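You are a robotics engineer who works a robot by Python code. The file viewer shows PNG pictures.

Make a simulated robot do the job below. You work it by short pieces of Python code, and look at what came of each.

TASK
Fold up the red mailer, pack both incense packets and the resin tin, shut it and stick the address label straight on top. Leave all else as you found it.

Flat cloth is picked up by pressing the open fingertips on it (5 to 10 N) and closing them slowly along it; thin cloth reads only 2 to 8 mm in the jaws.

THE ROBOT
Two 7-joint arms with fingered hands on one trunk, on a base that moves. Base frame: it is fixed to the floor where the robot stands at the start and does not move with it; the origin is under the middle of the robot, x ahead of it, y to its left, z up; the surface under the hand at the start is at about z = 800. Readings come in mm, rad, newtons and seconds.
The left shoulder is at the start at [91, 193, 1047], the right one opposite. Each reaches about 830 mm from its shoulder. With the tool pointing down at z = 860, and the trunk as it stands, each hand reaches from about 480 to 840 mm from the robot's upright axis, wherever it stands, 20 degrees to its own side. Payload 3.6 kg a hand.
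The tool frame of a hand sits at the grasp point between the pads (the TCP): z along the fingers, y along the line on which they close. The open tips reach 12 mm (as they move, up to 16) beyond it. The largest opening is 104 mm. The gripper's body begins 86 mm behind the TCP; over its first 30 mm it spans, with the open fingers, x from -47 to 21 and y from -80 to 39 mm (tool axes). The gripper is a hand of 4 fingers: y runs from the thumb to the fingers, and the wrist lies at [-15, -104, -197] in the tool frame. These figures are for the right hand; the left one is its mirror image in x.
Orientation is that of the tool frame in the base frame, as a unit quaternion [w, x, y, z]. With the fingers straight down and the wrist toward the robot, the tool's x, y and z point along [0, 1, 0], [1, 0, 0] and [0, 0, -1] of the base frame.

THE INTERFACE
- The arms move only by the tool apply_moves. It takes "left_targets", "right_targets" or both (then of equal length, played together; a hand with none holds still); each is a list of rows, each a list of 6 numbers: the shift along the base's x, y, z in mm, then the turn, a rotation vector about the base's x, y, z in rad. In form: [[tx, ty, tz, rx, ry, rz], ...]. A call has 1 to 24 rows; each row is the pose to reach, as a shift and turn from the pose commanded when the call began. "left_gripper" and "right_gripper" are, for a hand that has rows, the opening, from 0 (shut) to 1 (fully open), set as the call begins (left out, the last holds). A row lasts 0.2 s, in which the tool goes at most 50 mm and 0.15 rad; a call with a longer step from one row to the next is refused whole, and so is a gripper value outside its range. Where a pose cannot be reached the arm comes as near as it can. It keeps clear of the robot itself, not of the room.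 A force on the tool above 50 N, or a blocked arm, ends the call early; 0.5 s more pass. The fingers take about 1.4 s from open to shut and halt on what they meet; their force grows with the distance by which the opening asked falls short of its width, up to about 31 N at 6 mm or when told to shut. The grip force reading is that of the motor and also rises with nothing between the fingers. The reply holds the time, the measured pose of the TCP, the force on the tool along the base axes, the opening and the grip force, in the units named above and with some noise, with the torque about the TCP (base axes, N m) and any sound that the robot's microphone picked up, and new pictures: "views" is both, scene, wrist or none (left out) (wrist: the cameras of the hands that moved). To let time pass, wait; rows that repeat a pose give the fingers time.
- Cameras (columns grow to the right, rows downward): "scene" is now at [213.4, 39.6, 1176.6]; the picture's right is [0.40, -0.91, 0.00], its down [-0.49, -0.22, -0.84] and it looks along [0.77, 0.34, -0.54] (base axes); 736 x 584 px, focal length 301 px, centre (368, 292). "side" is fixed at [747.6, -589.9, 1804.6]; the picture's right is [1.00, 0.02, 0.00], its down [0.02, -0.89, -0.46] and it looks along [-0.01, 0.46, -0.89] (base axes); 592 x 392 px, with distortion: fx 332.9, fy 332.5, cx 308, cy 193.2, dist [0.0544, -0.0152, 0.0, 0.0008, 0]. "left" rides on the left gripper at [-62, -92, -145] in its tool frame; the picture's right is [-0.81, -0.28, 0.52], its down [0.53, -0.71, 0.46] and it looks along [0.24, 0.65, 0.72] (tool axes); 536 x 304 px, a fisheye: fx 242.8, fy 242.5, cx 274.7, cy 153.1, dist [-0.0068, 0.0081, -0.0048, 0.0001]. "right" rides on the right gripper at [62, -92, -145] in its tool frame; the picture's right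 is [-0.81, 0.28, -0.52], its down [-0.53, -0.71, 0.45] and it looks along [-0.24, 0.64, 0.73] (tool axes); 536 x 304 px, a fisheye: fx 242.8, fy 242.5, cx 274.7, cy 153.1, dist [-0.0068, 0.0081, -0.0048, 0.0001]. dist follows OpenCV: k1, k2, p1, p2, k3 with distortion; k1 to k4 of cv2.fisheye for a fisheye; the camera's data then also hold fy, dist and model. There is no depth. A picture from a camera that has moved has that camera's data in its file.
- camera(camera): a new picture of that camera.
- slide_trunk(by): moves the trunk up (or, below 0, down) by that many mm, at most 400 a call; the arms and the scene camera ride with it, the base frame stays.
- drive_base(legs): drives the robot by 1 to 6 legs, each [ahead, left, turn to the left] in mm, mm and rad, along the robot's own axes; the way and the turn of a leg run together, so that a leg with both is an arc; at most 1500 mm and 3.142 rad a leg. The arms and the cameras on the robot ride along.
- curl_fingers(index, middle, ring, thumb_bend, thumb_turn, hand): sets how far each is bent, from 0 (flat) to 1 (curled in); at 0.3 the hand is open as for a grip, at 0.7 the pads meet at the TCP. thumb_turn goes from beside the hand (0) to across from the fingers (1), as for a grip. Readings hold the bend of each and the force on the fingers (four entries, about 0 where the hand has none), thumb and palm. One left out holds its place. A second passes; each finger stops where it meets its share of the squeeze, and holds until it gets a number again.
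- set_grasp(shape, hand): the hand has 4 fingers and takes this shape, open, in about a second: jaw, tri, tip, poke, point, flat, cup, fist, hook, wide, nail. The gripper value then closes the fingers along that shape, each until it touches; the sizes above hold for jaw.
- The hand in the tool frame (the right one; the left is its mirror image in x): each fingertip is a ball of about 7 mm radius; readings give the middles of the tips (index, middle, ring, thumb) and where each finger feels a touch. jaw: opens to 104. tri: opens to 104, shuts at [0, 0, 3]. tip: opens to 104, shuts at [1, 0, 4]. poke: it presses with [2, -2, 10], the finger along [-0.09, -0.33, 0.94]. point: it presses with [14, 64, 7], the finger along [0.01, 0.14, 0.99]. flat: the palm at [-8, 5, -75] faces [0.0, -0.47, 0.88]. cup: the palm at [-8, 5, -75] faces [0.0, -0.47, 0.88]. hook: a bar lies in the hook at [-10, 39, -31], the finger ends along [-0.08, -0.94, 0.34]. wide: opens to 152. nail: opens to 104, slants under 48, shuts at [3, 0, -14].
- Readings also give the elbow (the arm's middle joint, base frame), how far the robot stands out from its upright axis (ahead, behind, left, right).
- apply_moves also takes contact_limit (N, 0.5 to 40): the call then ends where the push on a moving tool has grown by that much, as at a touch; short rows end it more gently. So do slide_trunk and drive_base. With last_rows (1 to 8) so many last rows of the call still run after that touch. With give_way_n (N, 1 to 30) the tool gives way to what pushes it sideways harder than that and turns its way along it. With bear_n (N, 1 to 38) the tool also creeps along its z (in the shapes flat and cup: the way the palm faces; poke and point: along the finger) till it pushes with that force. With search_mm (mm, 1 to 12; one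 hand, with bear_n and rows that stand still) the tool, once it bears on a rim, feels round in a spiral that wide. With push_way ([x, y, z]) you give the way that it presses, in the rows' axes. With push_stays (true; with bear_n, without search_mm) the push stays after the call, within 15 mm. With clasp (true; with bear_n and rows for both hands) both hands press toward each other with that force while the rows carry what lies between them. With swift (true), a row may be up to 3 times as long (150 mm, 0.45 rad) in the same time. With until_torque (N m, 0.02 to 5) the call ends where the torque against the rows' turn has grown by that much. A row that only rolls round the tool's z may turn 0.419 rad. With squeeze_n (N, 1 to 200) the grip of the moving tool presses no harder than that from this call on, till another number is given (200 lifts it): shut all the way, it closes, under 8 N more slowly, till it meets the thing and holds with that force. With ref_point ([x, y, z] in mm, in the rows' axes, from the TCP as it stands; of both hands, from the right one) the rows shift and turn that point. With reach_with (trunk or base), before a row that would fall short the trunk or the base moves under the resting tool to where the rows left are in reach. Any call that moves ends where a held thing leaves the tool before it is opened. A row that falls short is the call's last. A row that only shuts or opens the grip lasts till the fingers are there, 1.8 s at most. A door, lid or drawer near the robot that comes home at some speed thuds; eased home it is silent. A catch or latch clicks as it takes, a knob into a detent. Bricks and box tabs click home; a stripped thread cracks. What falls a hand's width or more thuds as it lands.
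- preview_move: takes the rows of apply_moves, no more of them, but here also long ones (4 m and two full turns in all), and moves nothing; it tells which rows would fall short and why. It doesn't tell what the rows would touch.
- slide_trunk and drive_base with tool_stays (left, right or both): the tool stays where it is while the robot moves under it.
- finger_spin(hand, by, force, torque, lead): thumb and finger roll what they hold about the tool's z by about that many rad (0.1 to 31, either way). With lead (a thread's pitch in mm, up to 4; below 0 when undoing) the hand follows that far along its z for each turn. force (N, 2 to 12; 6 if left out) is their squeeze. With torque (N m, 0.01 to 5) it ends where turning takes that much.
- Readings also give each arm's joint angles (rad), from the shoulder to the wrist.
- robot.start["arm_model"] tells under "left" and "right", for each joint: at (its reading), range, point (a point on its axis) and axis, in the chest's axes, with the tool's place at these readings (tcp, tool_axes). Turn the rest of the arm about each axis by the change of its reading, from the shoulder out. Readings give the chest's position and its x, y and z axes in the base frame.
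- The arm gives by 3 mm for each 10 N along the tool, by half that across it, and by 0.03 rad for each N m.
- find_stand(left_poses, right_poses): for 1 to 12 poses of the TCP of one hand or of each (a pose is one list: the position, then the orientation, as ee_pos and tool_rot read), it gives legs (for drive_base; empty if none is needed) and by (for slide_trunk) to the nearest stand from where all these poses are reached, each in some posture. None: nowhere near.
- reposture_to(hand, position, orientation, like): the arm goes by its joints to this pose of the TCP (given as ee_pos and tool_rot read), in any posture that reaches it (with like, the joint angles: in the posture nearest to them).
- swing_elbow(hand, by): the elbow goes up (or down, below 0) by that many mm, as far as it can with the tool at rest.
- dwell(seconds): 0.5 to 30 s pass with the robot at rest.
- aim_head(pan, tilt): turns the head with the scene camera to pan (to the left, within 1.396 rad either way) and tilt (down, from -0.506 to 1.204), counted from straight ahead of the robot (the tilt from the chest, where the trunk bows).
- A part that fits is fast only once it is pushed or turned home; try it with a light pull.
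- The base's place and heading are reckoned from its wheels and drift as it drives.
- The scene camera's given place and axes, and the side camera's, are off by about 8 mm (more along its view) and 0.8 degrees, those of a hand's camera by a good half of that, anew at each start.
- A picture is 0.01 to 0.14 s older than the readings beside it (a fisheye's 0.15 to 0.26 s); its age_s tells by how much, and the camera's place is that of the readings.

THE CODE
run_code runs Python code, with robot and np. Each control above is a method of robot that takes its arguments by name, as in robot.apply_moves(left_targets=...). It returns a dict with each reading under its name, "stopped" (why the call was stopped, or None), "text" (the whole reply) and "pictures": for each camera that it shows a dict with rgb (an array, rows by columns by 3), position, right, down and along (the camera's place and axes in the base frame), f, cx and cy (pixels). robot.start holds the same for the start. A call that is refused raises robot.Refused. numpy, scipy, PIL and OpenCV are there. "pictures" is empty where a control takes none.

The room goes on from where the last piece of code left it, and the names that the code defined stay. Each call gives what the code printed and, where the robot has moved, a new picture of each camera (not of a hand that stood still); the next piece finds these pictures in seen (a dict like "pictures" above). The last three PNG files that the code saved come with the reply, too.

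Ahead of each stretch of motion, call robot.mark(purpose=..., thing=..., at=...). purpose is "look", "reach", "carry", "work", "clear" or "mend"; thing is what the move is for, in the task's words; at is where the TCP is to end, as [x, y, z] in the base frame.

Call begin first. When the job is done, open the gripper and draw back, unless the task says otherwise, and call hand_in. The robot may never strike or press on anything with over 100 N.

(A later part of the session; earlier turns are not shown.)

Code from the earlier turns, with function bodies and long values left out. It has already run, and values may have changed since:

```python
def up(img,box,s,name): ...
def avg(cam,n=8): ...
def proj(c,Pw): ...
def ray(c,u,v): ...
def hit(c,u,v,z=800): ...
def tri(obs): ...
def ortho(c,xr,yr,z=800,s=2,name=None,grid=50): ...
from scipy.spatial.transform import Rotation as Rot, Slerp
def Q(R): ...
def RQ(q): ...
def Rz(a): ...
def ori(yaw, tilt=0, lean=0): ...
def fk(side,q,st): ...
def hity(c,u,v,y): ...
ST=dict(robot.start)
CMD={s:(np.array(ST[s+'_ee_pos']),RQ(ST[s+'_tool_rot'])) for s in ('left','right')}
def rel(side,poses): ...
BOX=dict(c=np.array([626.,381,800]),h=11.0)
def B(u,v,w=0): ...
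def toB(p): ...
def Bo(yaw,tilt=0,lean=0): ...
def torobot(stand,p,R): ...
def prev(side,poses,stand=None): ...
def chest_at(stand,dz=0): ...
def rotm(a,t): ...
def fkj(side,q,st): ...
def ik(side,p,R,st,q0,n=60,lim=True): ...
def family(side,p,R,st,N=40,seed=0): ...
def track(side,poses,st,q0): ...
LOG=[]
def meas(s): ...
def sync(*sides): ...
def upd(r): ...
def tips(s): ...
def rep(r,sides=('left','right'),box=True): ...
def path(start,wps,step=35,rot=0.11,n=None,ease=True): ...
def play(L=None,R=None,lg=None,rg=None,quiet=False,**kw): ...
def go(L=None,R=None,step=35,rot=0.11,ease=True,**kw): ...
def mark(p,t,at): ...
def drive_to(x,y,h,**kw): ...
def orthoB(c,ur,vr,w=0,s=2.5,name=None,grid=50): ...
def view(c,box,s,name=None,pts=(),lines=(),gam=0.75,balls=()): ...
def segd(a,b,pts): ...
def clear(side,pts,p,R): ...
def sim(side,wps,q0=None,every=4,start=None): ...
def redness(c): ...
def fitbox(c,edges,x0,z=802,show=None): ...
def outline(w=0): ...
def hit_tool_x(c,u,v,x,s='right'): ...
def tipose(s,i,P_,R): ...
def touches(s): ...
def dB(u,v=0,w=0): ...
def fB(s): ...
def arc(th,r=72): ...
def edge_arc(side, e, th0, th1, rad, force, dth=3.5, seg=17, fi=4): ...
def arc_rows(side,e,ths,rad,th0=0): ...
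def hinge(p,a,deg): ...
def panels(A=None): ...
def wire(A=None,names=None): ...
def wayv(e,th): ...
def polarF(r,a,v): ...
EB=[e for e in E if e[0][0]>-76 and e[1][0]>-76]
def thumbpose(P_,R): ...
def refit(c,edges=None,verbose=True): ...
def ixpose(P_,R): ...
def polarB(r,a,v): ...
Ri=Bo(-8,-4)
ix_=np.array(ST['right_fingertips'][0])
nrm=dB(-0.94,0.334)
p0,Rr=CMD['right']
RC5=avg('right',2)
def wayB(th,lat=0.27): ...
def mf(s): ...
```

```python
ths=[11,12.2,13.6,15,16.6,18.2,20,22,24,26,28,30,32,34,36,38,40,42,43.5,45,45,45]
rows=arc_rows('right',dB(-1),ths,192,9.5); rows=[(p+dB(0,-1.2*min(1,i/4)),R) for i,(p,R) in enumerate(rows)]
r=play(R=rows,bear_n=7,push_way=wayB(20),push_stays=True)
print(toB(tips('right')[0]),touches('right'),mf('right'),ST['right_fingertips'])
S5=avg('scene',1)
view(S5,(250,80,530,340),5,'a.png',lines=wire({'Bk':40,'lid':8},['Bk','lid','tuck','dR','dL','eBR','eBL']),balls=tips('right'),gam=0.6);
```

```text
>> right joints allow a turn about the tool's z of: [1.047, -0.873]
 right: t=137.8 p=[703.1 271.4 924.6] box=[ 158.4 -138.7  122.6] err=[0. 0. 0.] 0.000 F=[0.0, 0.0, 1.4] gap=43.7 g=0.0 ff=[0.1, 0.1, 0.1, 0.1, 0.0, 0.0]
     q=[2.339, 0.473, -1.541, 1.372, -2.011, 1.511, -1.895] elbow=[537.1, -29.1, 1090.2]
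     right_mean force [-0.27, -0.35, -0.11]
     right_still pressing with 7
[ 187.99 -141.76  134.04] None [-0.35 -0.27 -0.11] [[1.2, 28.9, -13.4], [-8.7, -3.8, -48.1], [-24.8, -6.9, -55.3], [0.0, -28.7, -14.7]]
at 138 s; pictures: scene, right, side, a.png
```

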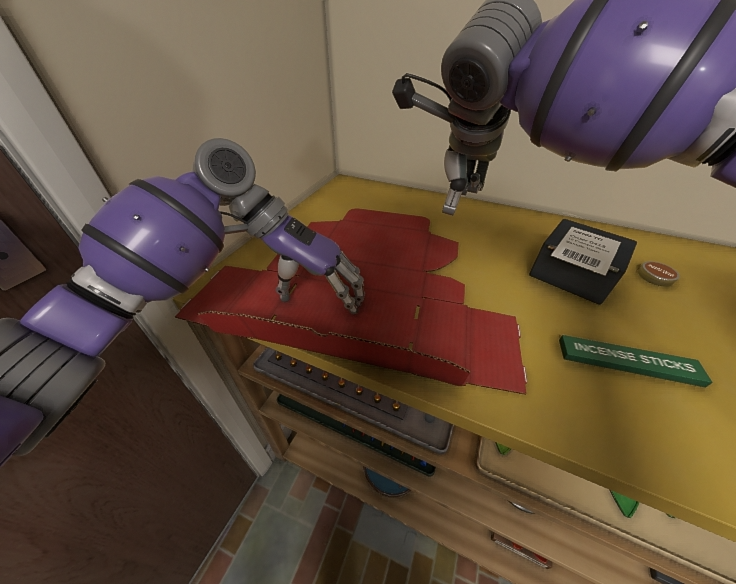

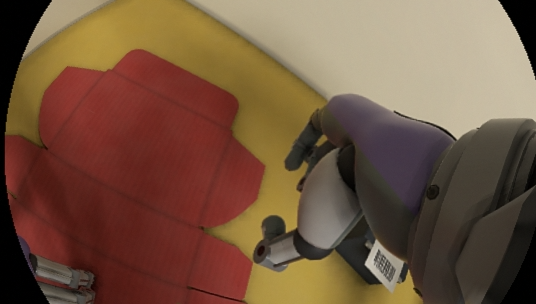

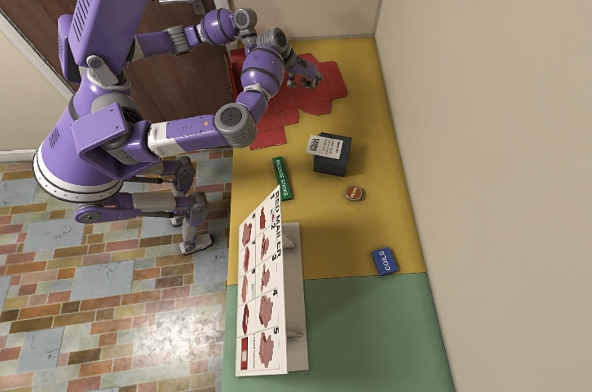

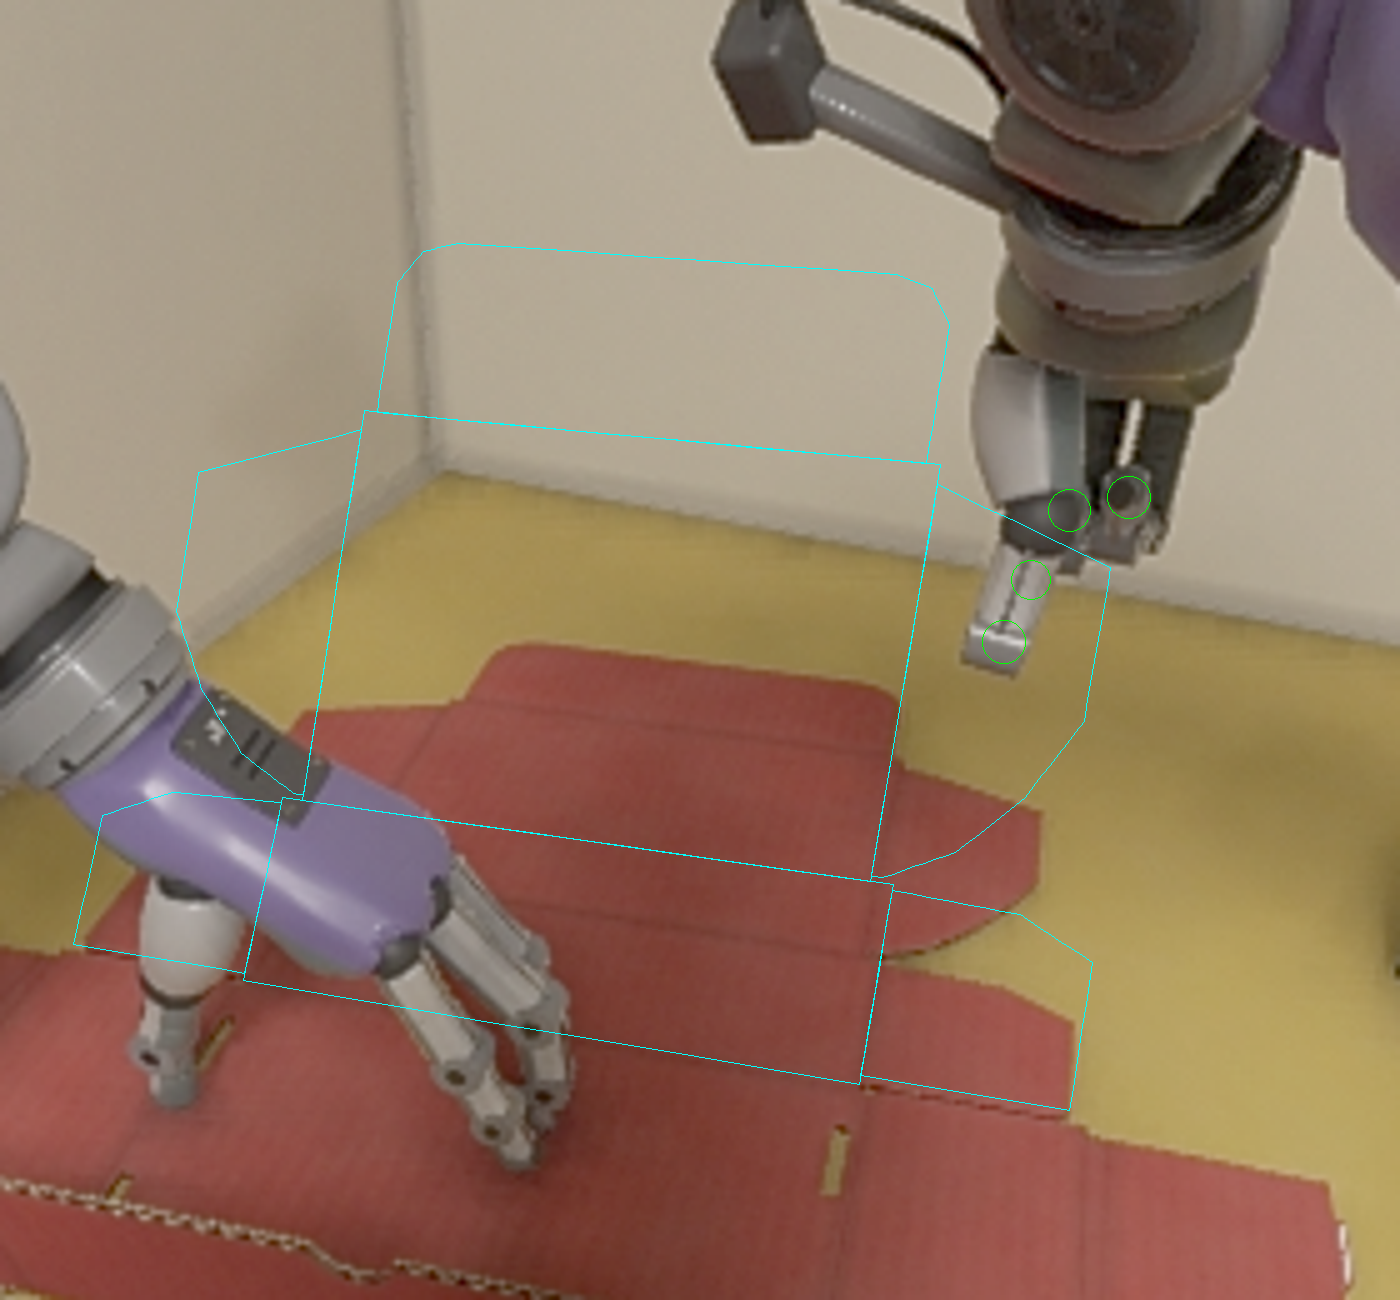

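```python
S5=avg('scene',4); refit(S5,[e for e in EB if e[0][0]<78 and e[1][0]<78]); RC5=avg('right',4)
view(S5,(300,195,480,315),8,'a.png',lines=wire(),gam=0.6)
view(RC5,(30,30,300,304),4.5,'b.png',gam=0.6);
```

```text
box [512.46 363.12  14.79] -0.701
at 141 s; pictures: a.png, b.png
```

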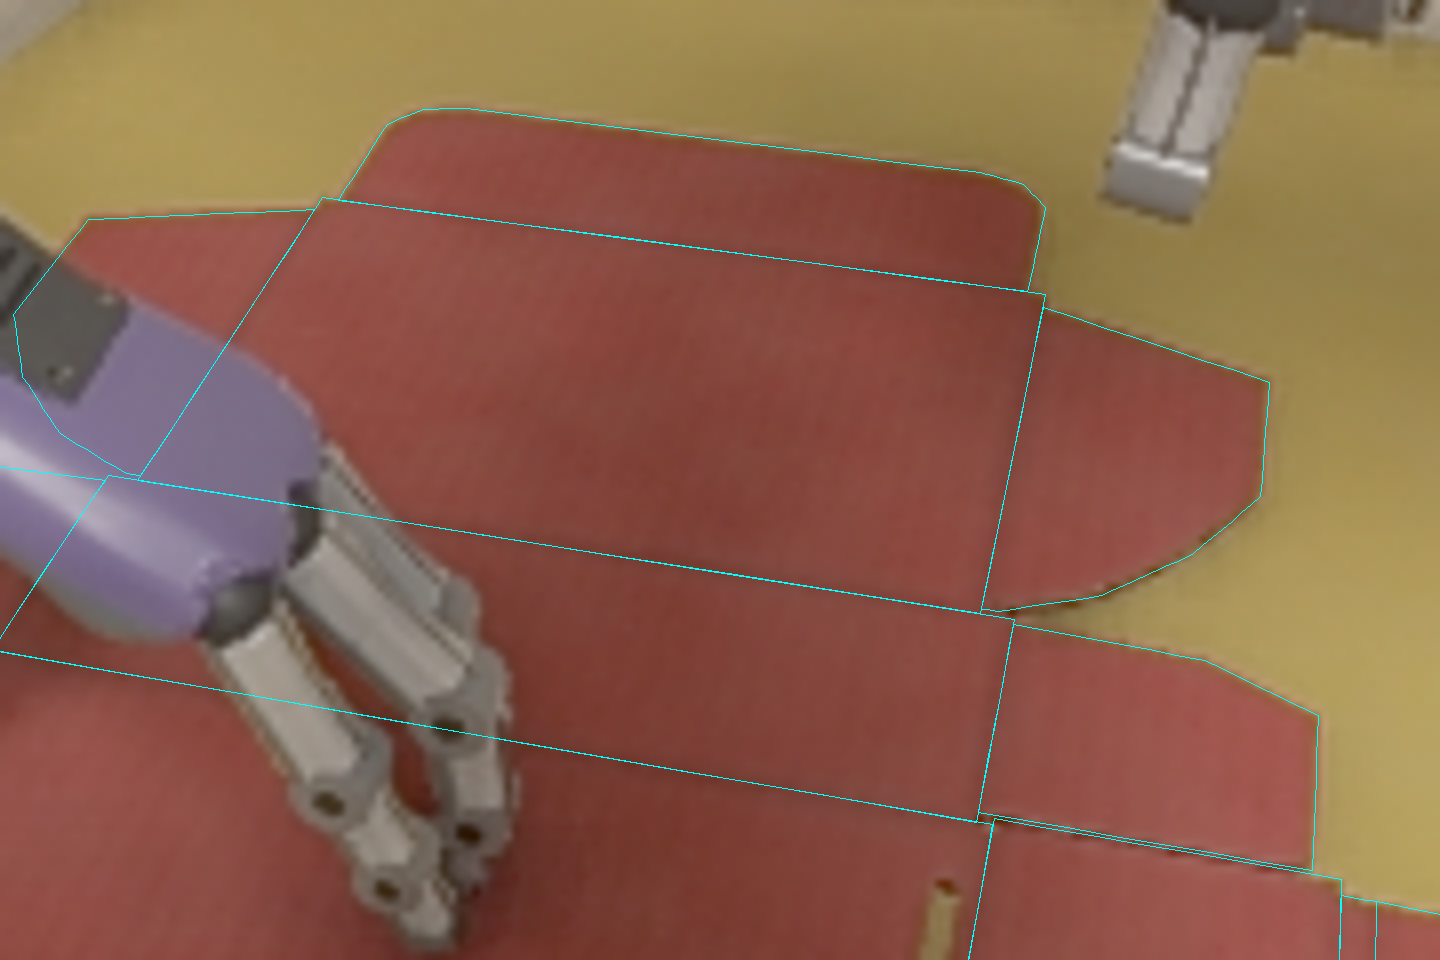

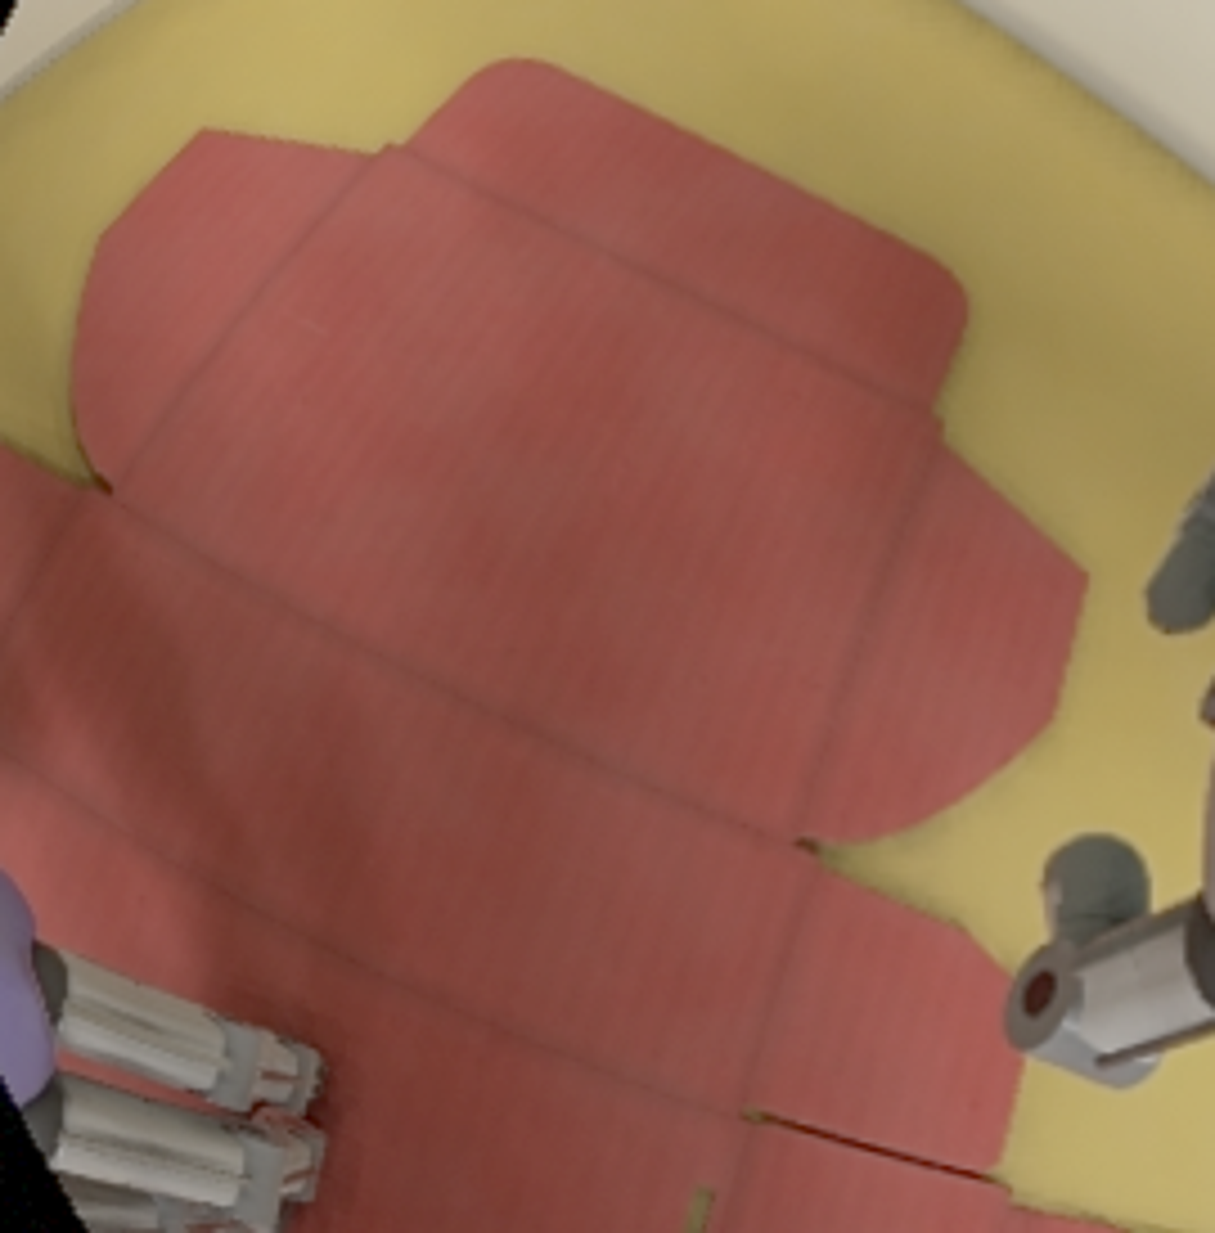

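```python
Ri=Bo(-10,-2)
mark('mend','back wall of the mailer, by the lid flap',ixpose(B(277,-135,6),Ri)[0])
r=upd(robot.curl_fingers(middle=0.0,ring=0.0,hand='right')); sync('right'); print(ST['right_fingertips'],toB(tips('right')[0]))
r=go(R=[ixpose(B(270,-140,70),Ri),ixpose(B(289,-139,20),Ri)],step=30)
print([toB(t).round(1) for t in tips('right')],ST['right_fingertips'])
RC5=avg('right',2)
view(RC5,(200,60,400,290),5,'b.png',lines=wire(),balls=tips('right'),gam=0.6);
```

```text
[[1.2, 28.9, -13.4], [-10.9, 46.6, -4.9], [-29.7, 40.2, -10.5], [0.0, -28.7, -14.7]] [ 178.43 -135.76  128.74]
  >> right joints allow a turn about the tool's z of: [0.175, -0.524]
 right: t=145.2 p=[796.5 298.4 811.6] box=[ 258.1 -135.1    9.6] err=[-1.4 -1.   2.4] 0.007 F=[-0.3, -0.4, 0.2] gap=43.4 g=0.1 ff=[0.1, 0.0, 0.0, 0.1, 0.0, 0.1]
     q=[2.136, 0.213, -1.592, 0.717, -2.089, 1.155, -2.114] elbow=[520.3, 53.2, 1027.0]
[array([ 287.3, -139. ,   21.9]), array([ 355.3, -162.8,   20.8]), array([ 341. , -181.8,   22.7]), array([ 229.5, -129.3,   24.9])] [[1.2, 28.9, -13.4], [-10.6, 100.0, -15.2], [-31.8, 89.1, -16.8], [0.9, -29.7, -14.1]]
at 146 s; pictures: scene, right, side, b.png
```

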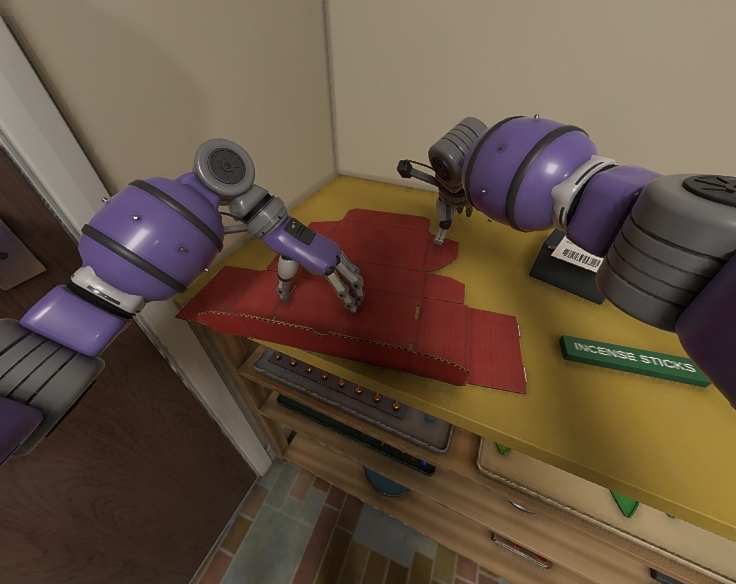

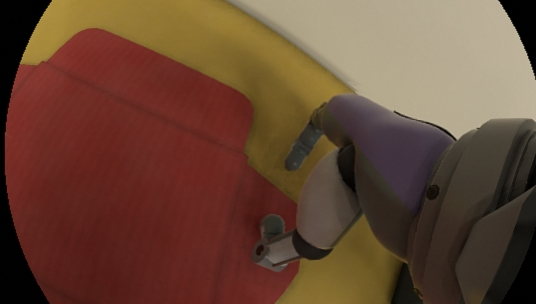

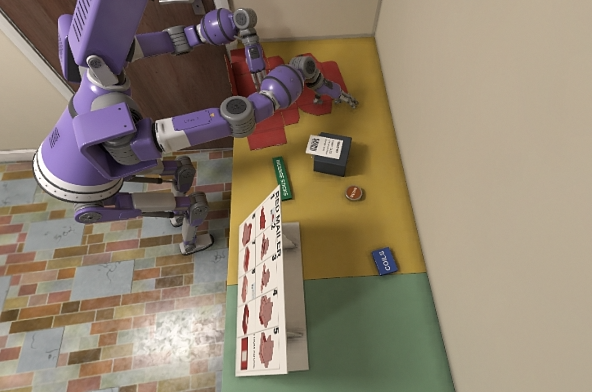

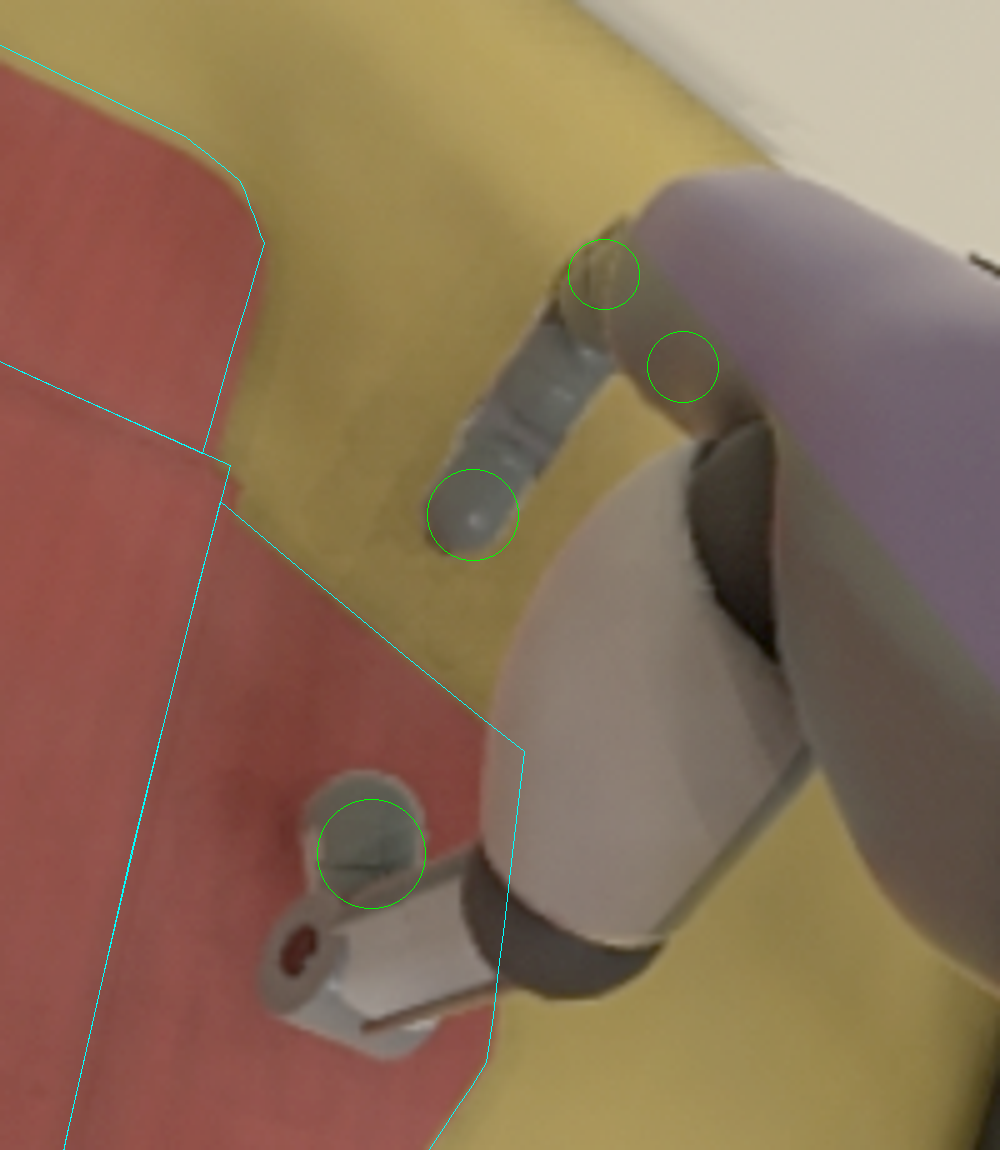

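```python
Ri=Bo(-10,-1.3)
r=go(R=[ixpose(B(286,-138.5,6),Ri)],step=8,quiet=True)
p0,Rr=CMD['right']
r=play(R=[(p0+nrm*d,Rr) for d in (0,0,2,4,6,8,10,12,13.5,14.5,14.5,14.5)],bear_n=4,push_way=[0,0,-1])
print([toB(t).round(1) for t in tips('right')],touches('right'),mf('right'),ST['right_fingertips'])
```

```text
>> right joints allow a turn about the tool's z of: [0.349, -0.698]
 right: t=151.3 p=[781.  300.1 795. ] box=[ 243.5 -129.5   -7. ] err=[0. 0. 0.] 0.000 F=[4.5, 1.3, 5.5] gap=44.7 g=3.4 ff=[3.9, 0.0, 0.0, 0.1, 2.5, 0.1]
     q=[2.117, 0.262, -1.621, 0.862, -2.143, 1.166, -1.995] elbow=[523.5, 37.5, 1022.2]
     right_mean force [4.05, 0.01, 3.84]
     right_touch [[1.1, 28.1, -7.4], None, None, [-2.4, -22.9, -6.9]]
[array([ 274.7, -134.6,    6.1]), array([ 346.3, -158.3,   10. ]), array([ 334.6, -178. ,   14.4]), array([ 216.4, -123.1,    8.8])] [array([ 271.6, -133.3,   -0.2]), None, None, array([ 220.7, -127.9,    0.4])] [ 3.92 -1.02  3.84] [[0.4, 31.3, -13.8], [-10.5, 105.8, -19.2], [-31.9, 97.6, -23.5], [1.6, -28.2, -15.2]]
at 151 s; pictures: scene, right, side
```

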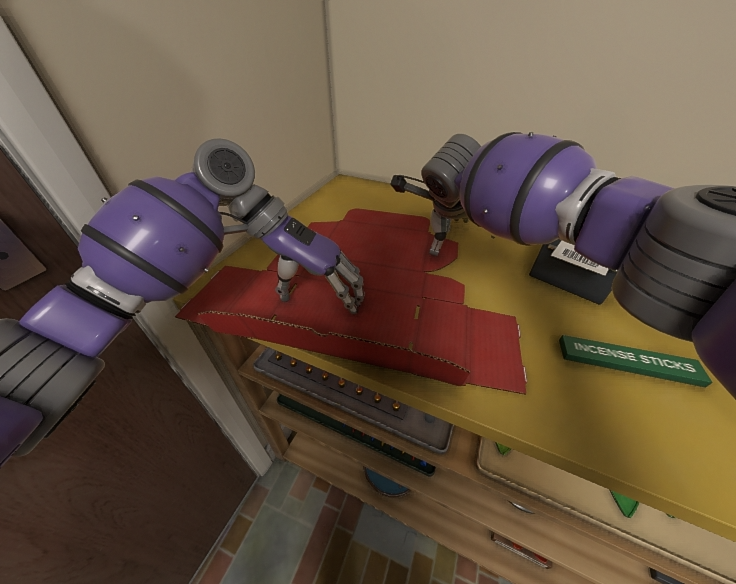

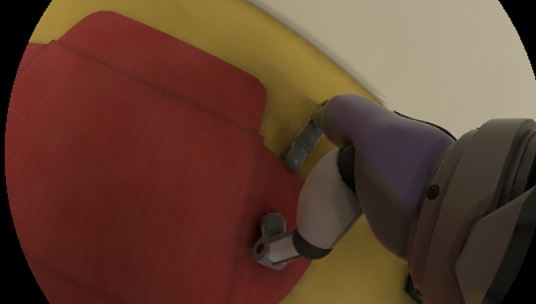

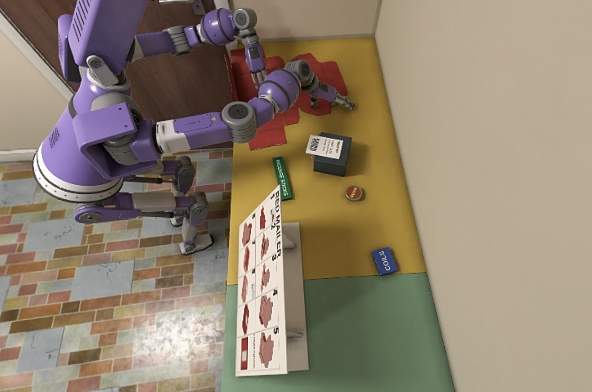

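```python
p0,Rr=CMD['right']; ip=p0+Rr@ix_
R2=Rot.from_rotvec(dB(0.174,0.985)*np.radians(2.3)).as_matrix()@Rr
print((R2@np.array([0,-58,0.]))[2],(Rr@np.array([0,-58,0.]))[2])
rows=[(ip+nrm*d-R2@ix_,R2) for d in (-3,-4,-4,-2,0,1.5,2.5,3,3,3)]
r=play(R=rows,bear_n=3,push_way=[0,0,-1],quiet=True)
print([toB(t).round(1) for t in tips('right')],touches('right'),mf('right'),ST['right_finger forces'])
if ST['right_finger forces'][4]<0.5 and ST['right_finger forces'][0]>4.5:
    r=play(R=arc_rows('right',dB(-1),[0,0.3,0.7,1.2,2,3,4,5,6.2,7.5,8.5,9,9,9],198),bear_n=8,push_way=wayB(2,0.25),push_stays=True)
    print(toB(tips('right')[0]),touches('right'),mf('right'),ST['right_fingertips'])
```

```text
3.5592693160691677 1.2325619064569093
[array([ 275.6, -134.5,    6. ]), array([ 348.9, -159.1,    7.3]), array([ 337.3, -178.7,   12.1]), array([ 218.7, -124.5,   10.4])] [array([ 272. , -132.4,    0.1]), None, None, None] [ 3.92 -1.02  3.84] [2.0, 0.0, 0.1, 0.0, 0.0, 0.1]
at 154 s; pictures: scene, side
```

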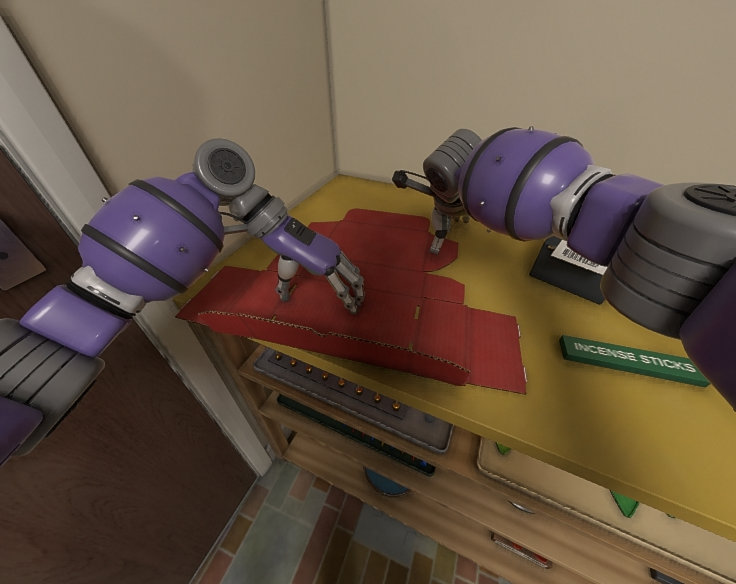

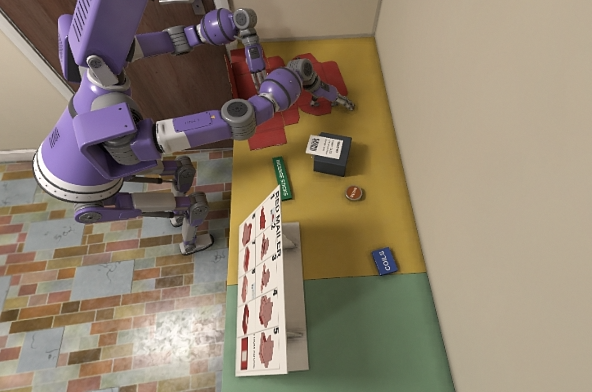

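```python
print(LOG[-1])
```

```text
time: 154.4
left_ee_pos: [511.5, 408.9, 813.0]
left_tool_rot: [0.013, 0.987, 0.156, 0.016]
left_contact_force: [-1.5, 0.3, 23.4]
left_still pressing with: 24
left_wrist_torque: [0.27, 0.08, 0.09]
left_finger_gap: 92.0
left_gripper_force: 0.0
left_shape: jaw
left_bend: [0.3, 0.3, 0.3, 0.38, 0.97]
left_finger forces: [0.1, 10.0, 0.1, 0.0, 13.3, 0.0]
left_fingertips: [[-5.8, 57.6, 2.7], [10.9, 59.1, 3.7], [27.5, 59.3, 1.5], [-0.4, -59.6, 0.0]]
left_touch: [-, [7.2, 62.6, 11.7], -, [-4.1, -66.1, 7.1]]
left_joint angles: [1.625, 0.476, -0.707, 1.375, 1.536, -1.639, -1.058]
left_elbow: [214.1, 510.7, 912.2]
right_ee_pos: [783.2, 299.9, 795.9]
right_tool_rot: [-0.017, 0.677, 0.736, -0.022]
right_contact_force: [1.9, 0.6, 1.1]
right_wrist_torque: [-0.04, -0.01, 0.01]
right_finger_gap: 44.3
right_gripper_force: 1.3
right_shape: fingers
right_bend: [0.61, 0.0, 0.0, 0.41, 1.0]
right_finger forces: [2.0, 0.0, 0.1, 0.0, 0.0, 0.1]
right_fingertips: [[1.0, 29.5, -13.8], [-10.5, 105.8, -19.2], [-31.9, 97.6, -23.5], [0.9, -28.4, -15.0]]
right_touch: [[2.4, 26.0, -7.7], -, -, -]
right_joint angles: [2.119, 0.232, -1.606, 0.785, -2.1, 1.173, -2.059]
right_elbow: [522.1, 47.1, 1023.3]
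right joints allow a turn about the tool's z of: [0.349, -0.698]
trunk travel left (down, up): [-274.0, 262.0]
robot x, y, heading: [56.2, 67.9, 0.485]
stands out: [856.0, 289.0, 397.0, 302.0]
chest position: [123.8, 102.8, 1057.0]
chest axes: [[0.7216, 0.3785, -0.5797], [-0.4643, 0.8857, 0.0002], [0.5135, 0.269, 0.8148]]
head pan, tilt: [0.03, 0.75]
stopped in row 3 (right hand): the held thing left the tool; the commanded pose is now the measured one
at 154 s; pictures: none, as the robot has not moved
```

```python
p0,Rr=CMD['right']; print(Rr@np.array([0,-58,0.]))
R2=Bo(-10,-4); ip=p0+Rr@ix_
rows=[(ip+nrm*d-R2@ix_,R2) for d in (-2,-3,-3,-1,1,3,4.5,5.5,6,6,6)]
r=play(R=rows,bear_n=3,push_way=[0,0,-1])
print([toB(t).round(1) for t in tips('right')],touches('right'),mf('right'),ST['right_finger forces'])
if not r['stopped'] and ST['right_finger forces'][4]<0.5 and ST['right_finger forces'][0]>4.5:
    r=play(R=arc_rows('right',dB(-1),[0,0.3,0.7,1.2,2,3,4,5,6.2,7.5,8.5,9,9,9],198),bear_n=8,push_way=wayB(2,0.25),push_stays=True)
    print(toB(tips('right')[0]),touches('right'),mf('right'),ST['right_fingertips'])
```

```text
[-57.71  -4.82   3.21]
  >> right joints allow a turn about the tool's z of: [0.349, -0.698]
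 right: t=159.0 p=[778.8 299.  796.6] box=[ 241.1 -130.    -5.4] err=[0. 0. 0.] 0.000 F=[6.4, -0.1, 2.9] gap=47.7 g=2.8 ff=[6.4, 0.1, 0.1, 0.0, 0.0, 0.0]
     q=[2.121, 0.241, -1.604, 0.81, -2.096, 1.183, -2.047] elbow=[522.5, 44.4, 1022.8]
     right_mean force [5.85, -0.02, 3.57]
     right_touch [[0.9, 29.8, -8.4], None, None, None]
[array([ 275.5, -136.2,    5.9]), array([ 344.5, -159.1,    6.9]), array([ 332.9, -178.8,   11.6]), array([ 214.3, -124.4,   11.4])] [array([ 271.1, -134.4,    1. ]), None, None, None] [ 5.65 -1.51  3.57] [6.4, 0.1, 0.1, 0.0, 0.0, 0.0]
  >> right joints allow a turn about the tool's z of: [0.349, -0.698]
 right: t=162.2 p=[773.9 297.7 826.2] box=[ 236.1 -130.    24.2] err=[0. 0. 0.] 0.000 F=[5.5, 0.0, -0.2] gap=50.1 g=2.9 ff=[5.6, 0.1, 0.0, 0.0, 0.0, 0.1]
     q=[2.169, 0.269, -1.593, 0.876, -2.077, 1.248, -2.037] elbow=[527.2, 36.8, 1040.1]
     right_mean force [6.64, -0.88, 0.12]
     right_still pressing with 8
     right_touch [[2.8, 34.1, -4.9], None, None, None]
[ 272.05 -136.09   33.49] [array([ 270.4, -133.4,   26.8]), None, None, None] [ 6.2  -2.55  0.12] [[0.4, 35.8, -11.7], [-10.5, 105.8, -19.2], [-31.9, 97.6, -23.5], [0.9, -28.4, -15.0]]
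at 162 s; pictures: scene, right, side
```

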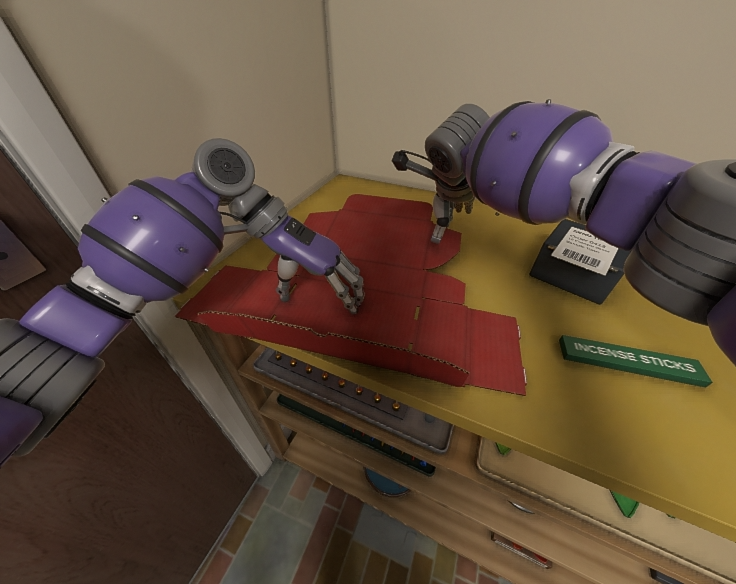

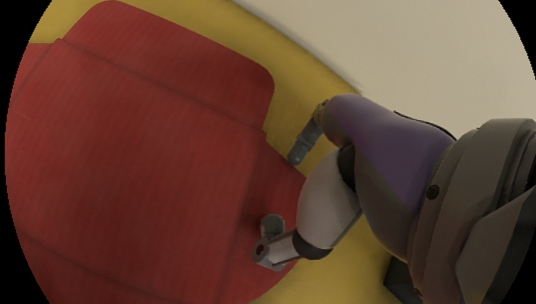

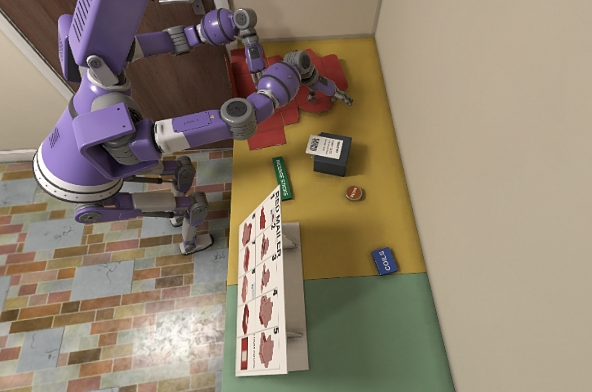

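```python
mark('work','back wall of the mailer',CMD['right'][0])
r=upd(robot.curl_fingers(middle=0.62,ring=0.62,hand='right')); rep(r,['right'])
r=upd(robot.dwell(seconds=1.0)); sync('right'); rep(r,['right'])
print([toB(t).round(1) for t in tips('right')],touches('right'),ST['right_fingertips'],ST['right_bend'])
RC5=avg('right',2)
view(RC5,(220,100,360,280),6,'b.png',balls=tips('right'),gam=0.6);
```

```text
right: t=163.6 p=[773.5 297.6 825.8] box=[ 235.7 -130.    23.8] err=[-0.4 -0.1 -0.4] 0.004 F=[7.9, -1.5, 1.1] gap=50.5 g=3.9 ff=[8.1, 0.0, 0.1, 0.1, 0.0, 0.0]
     q=[2.169, 0.272, -1.593, 0.883, -2.08, 1.25, -2.032] elbow=[528.2, 33.5, 1039.7]
     right_mean force [6.98, -0.59, 0.29]
     right_touch [[3.0, 35.2, -5.4], None, None, None]
 right: t=164.7 p=[775.2 295.6 825.8] box=[ 236.8 -132.4   23.8] err=[0. 0. 0.] 0.000 F=[11.1, -3.5, 2.0] gap=46.0 g=9.2 ff=[7.5, 10.6, 1.1, 0.1, 0.1, 0.0]
     q=[2.169, 0.276, -1.592, 0.878, -2.079, 1.246, -2.039] elbow=[526.6, 30.8, 1041.7]
     right_mean force [10.99, -1.81, 1.2]
     right_touch [[2.2, 30.3, -8.0], [-6.2, 31.6, -13.0], [-25.2, 21.1, -14.1], None]
[array([ 269.6, -136.1,   35.9]), array([ 249.3, -144.3,   20.8]), array([ 244. , -160.5,   24.5]), array([ 210.1, -126.6,   40.7])] [array([ 267.4, -135.8,   29.8]), array([ 267.5, -144.3,   34.7]), array([ 253.9, -161.1,   36.4]), None] [[2.3, 32.1, -14.3], [-9.5, 14.6, 2.0], [-26.4, 12.1, -1.5], [0.9, -28.4, -15.0]] [0.59, 0.66, 0.68, 0.41, 1.0]
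at 165 s; pictures: scene, side, b.png
```

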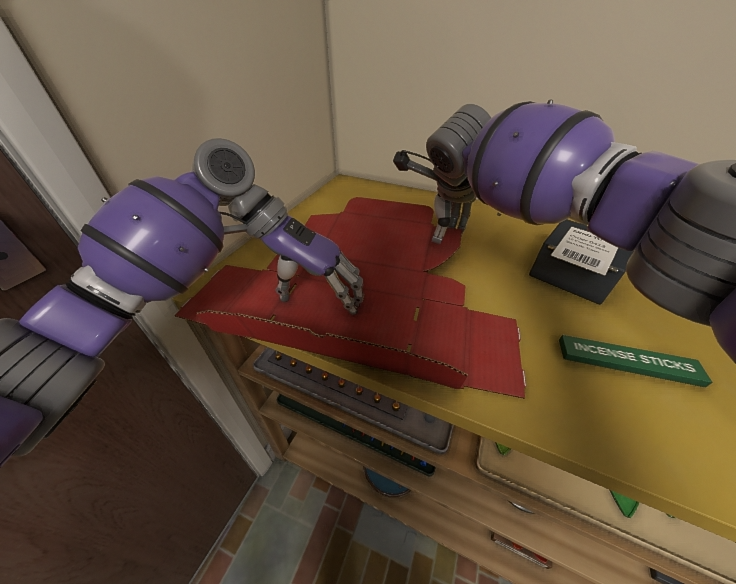

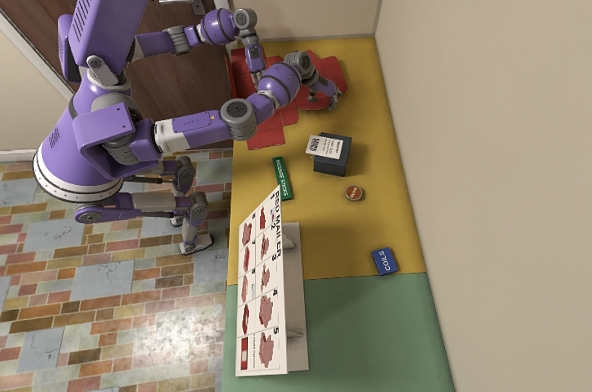

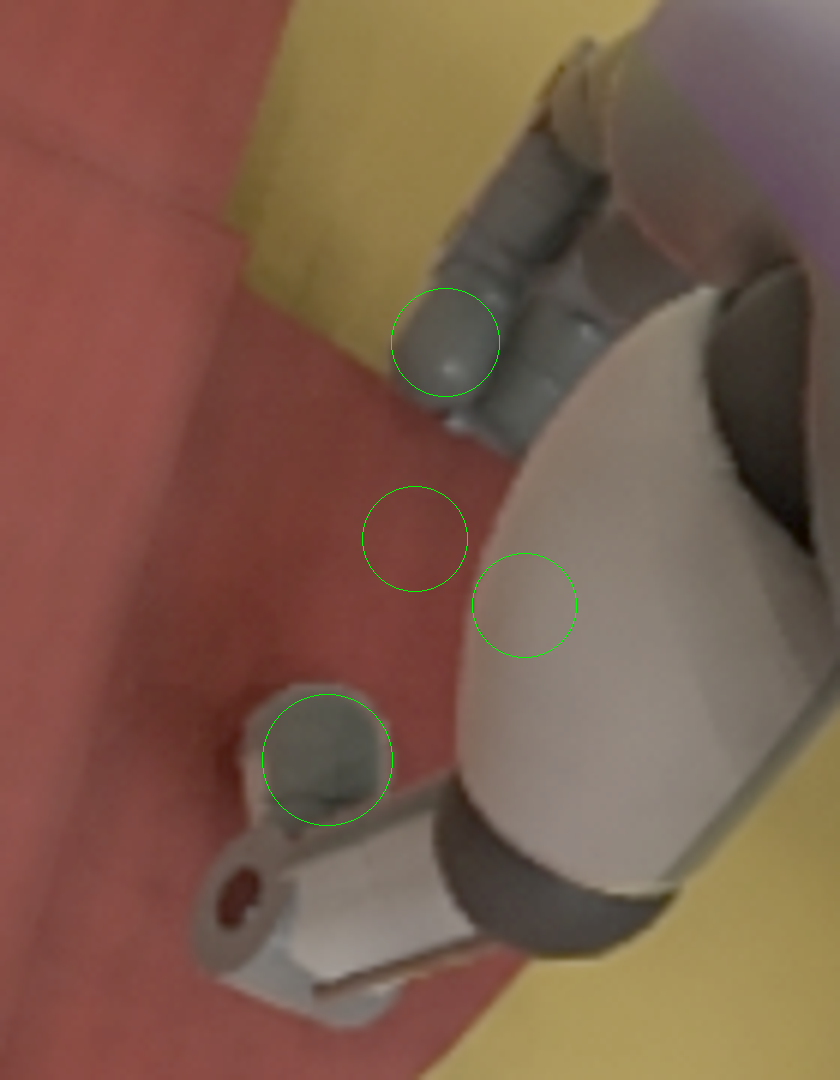

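```python
r=upd(robot.curl_fingers(index=0.35,hand='right')); sync('right'); rep(r,['right'])
EW=[e for e in EB if e[0][0]<78 and e[1][0]<78]
S5=avg('scene',2); refit(S5,EW)
md_=np.array(ST['right_fingertips'][1]); Rr=CMD['right'][1]
def midpose(P_,R): return (np.asarray(P_)-R@md_,R)
m=toB(tips('right')[1]); print(m,md_,touches('right'))
vv=m[1]
wp=[midpose(polarB(rr,a,vv),Bo(yw,tl)) for rr,a,yw,tl in ((181,12,-10,-4),(180,25,-8,-4),(178,40,-6,-3),(177,56,-3,-2),(177,72,0,0))]
print(prev('right',wp).split('\n')[0])
mark('work','back wall of the mailer',wp[-1][0])
rows=path(CMD['right'],wp,step=14); rows+=[rows[-1]]*2
r=play(R=rows)
print(toB(tips('right')[1]),touches('right'),mf('right'),ST['left_finger forces'])
S5=avg('scene',1)
view(S5,(200,20,530,400),3.5,'a.png',lines=wire({'Bk':70,'lid':7},['base','Bk','lid','tuck','dR','dL','eBR','eBL']),balls=tips('right'),gam=0.6);
```

```text
right: t=168.2 p=[770.7 299.6 825.1] box=[ 233.5 -127.4   23.1] err=[0. 0. 0.] 0.000 F=[0.2, -0.7, -1.7] gap=53.8 g=1.4 ff=[0.1, 0.9, 0.5, 0.0, 0.0, 0.0]
     q=[2.168, 0.272, -1.593, 0.89, -2.077, 1.25, -2.032] elbow=[528.6, 32.0, 1035.8]
     right_mean force [3.37, -1.05, -0.48]
     right_touch [None, [-8.1, 31.4, -14.8], [-28.4, 25.7, -17.9], None]
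box [510.44 363.49  13.86] -0.708
[ 254.04 -137.67   17.57] [-10.5  18.9   4.2] [None, array([ 268.1, -137.5,   35.6]), array([ 259.5, -156.7,   39.1]), None]
every row is in reach
  >> right joints allow a turn about the tool's z of: [1.571, -0.873]
 right: t=173.4 p=[649.  266.  975.6] box=[ 111.2 -127.8  173.6] err=[ 0.5 -0.6  1.1] 0.006 F=[1.2, 0.6, 0.3] gap=70.6 g=0.8 ff=[0.0, 0.6, 0.8, 0.0, 0.0, 0.0]
     q=[2.426, 0.548, -1.497, 1.641, -1.981, 1.595, -1.848] elbow=[532.8, -54.3, 1115.0]
     right_mean force [1.63, -0.23, -0.26]
     right_touch [None, [-10.5, 14.8, 3.1], [-26.9, 13.4, -1.4], None]
[ 131.74 -139.18  169.59] [None, array([ 125.9, -138.4,  170.5]), array([ 124.5, -154.7,  175.1]), None] [ 1.53 -0.61 -0.26] [0.1, 10.6, 0.0, 0.0, 13.3, 0.2]
at 174 s; pictures: scene, right, side, a.png
```

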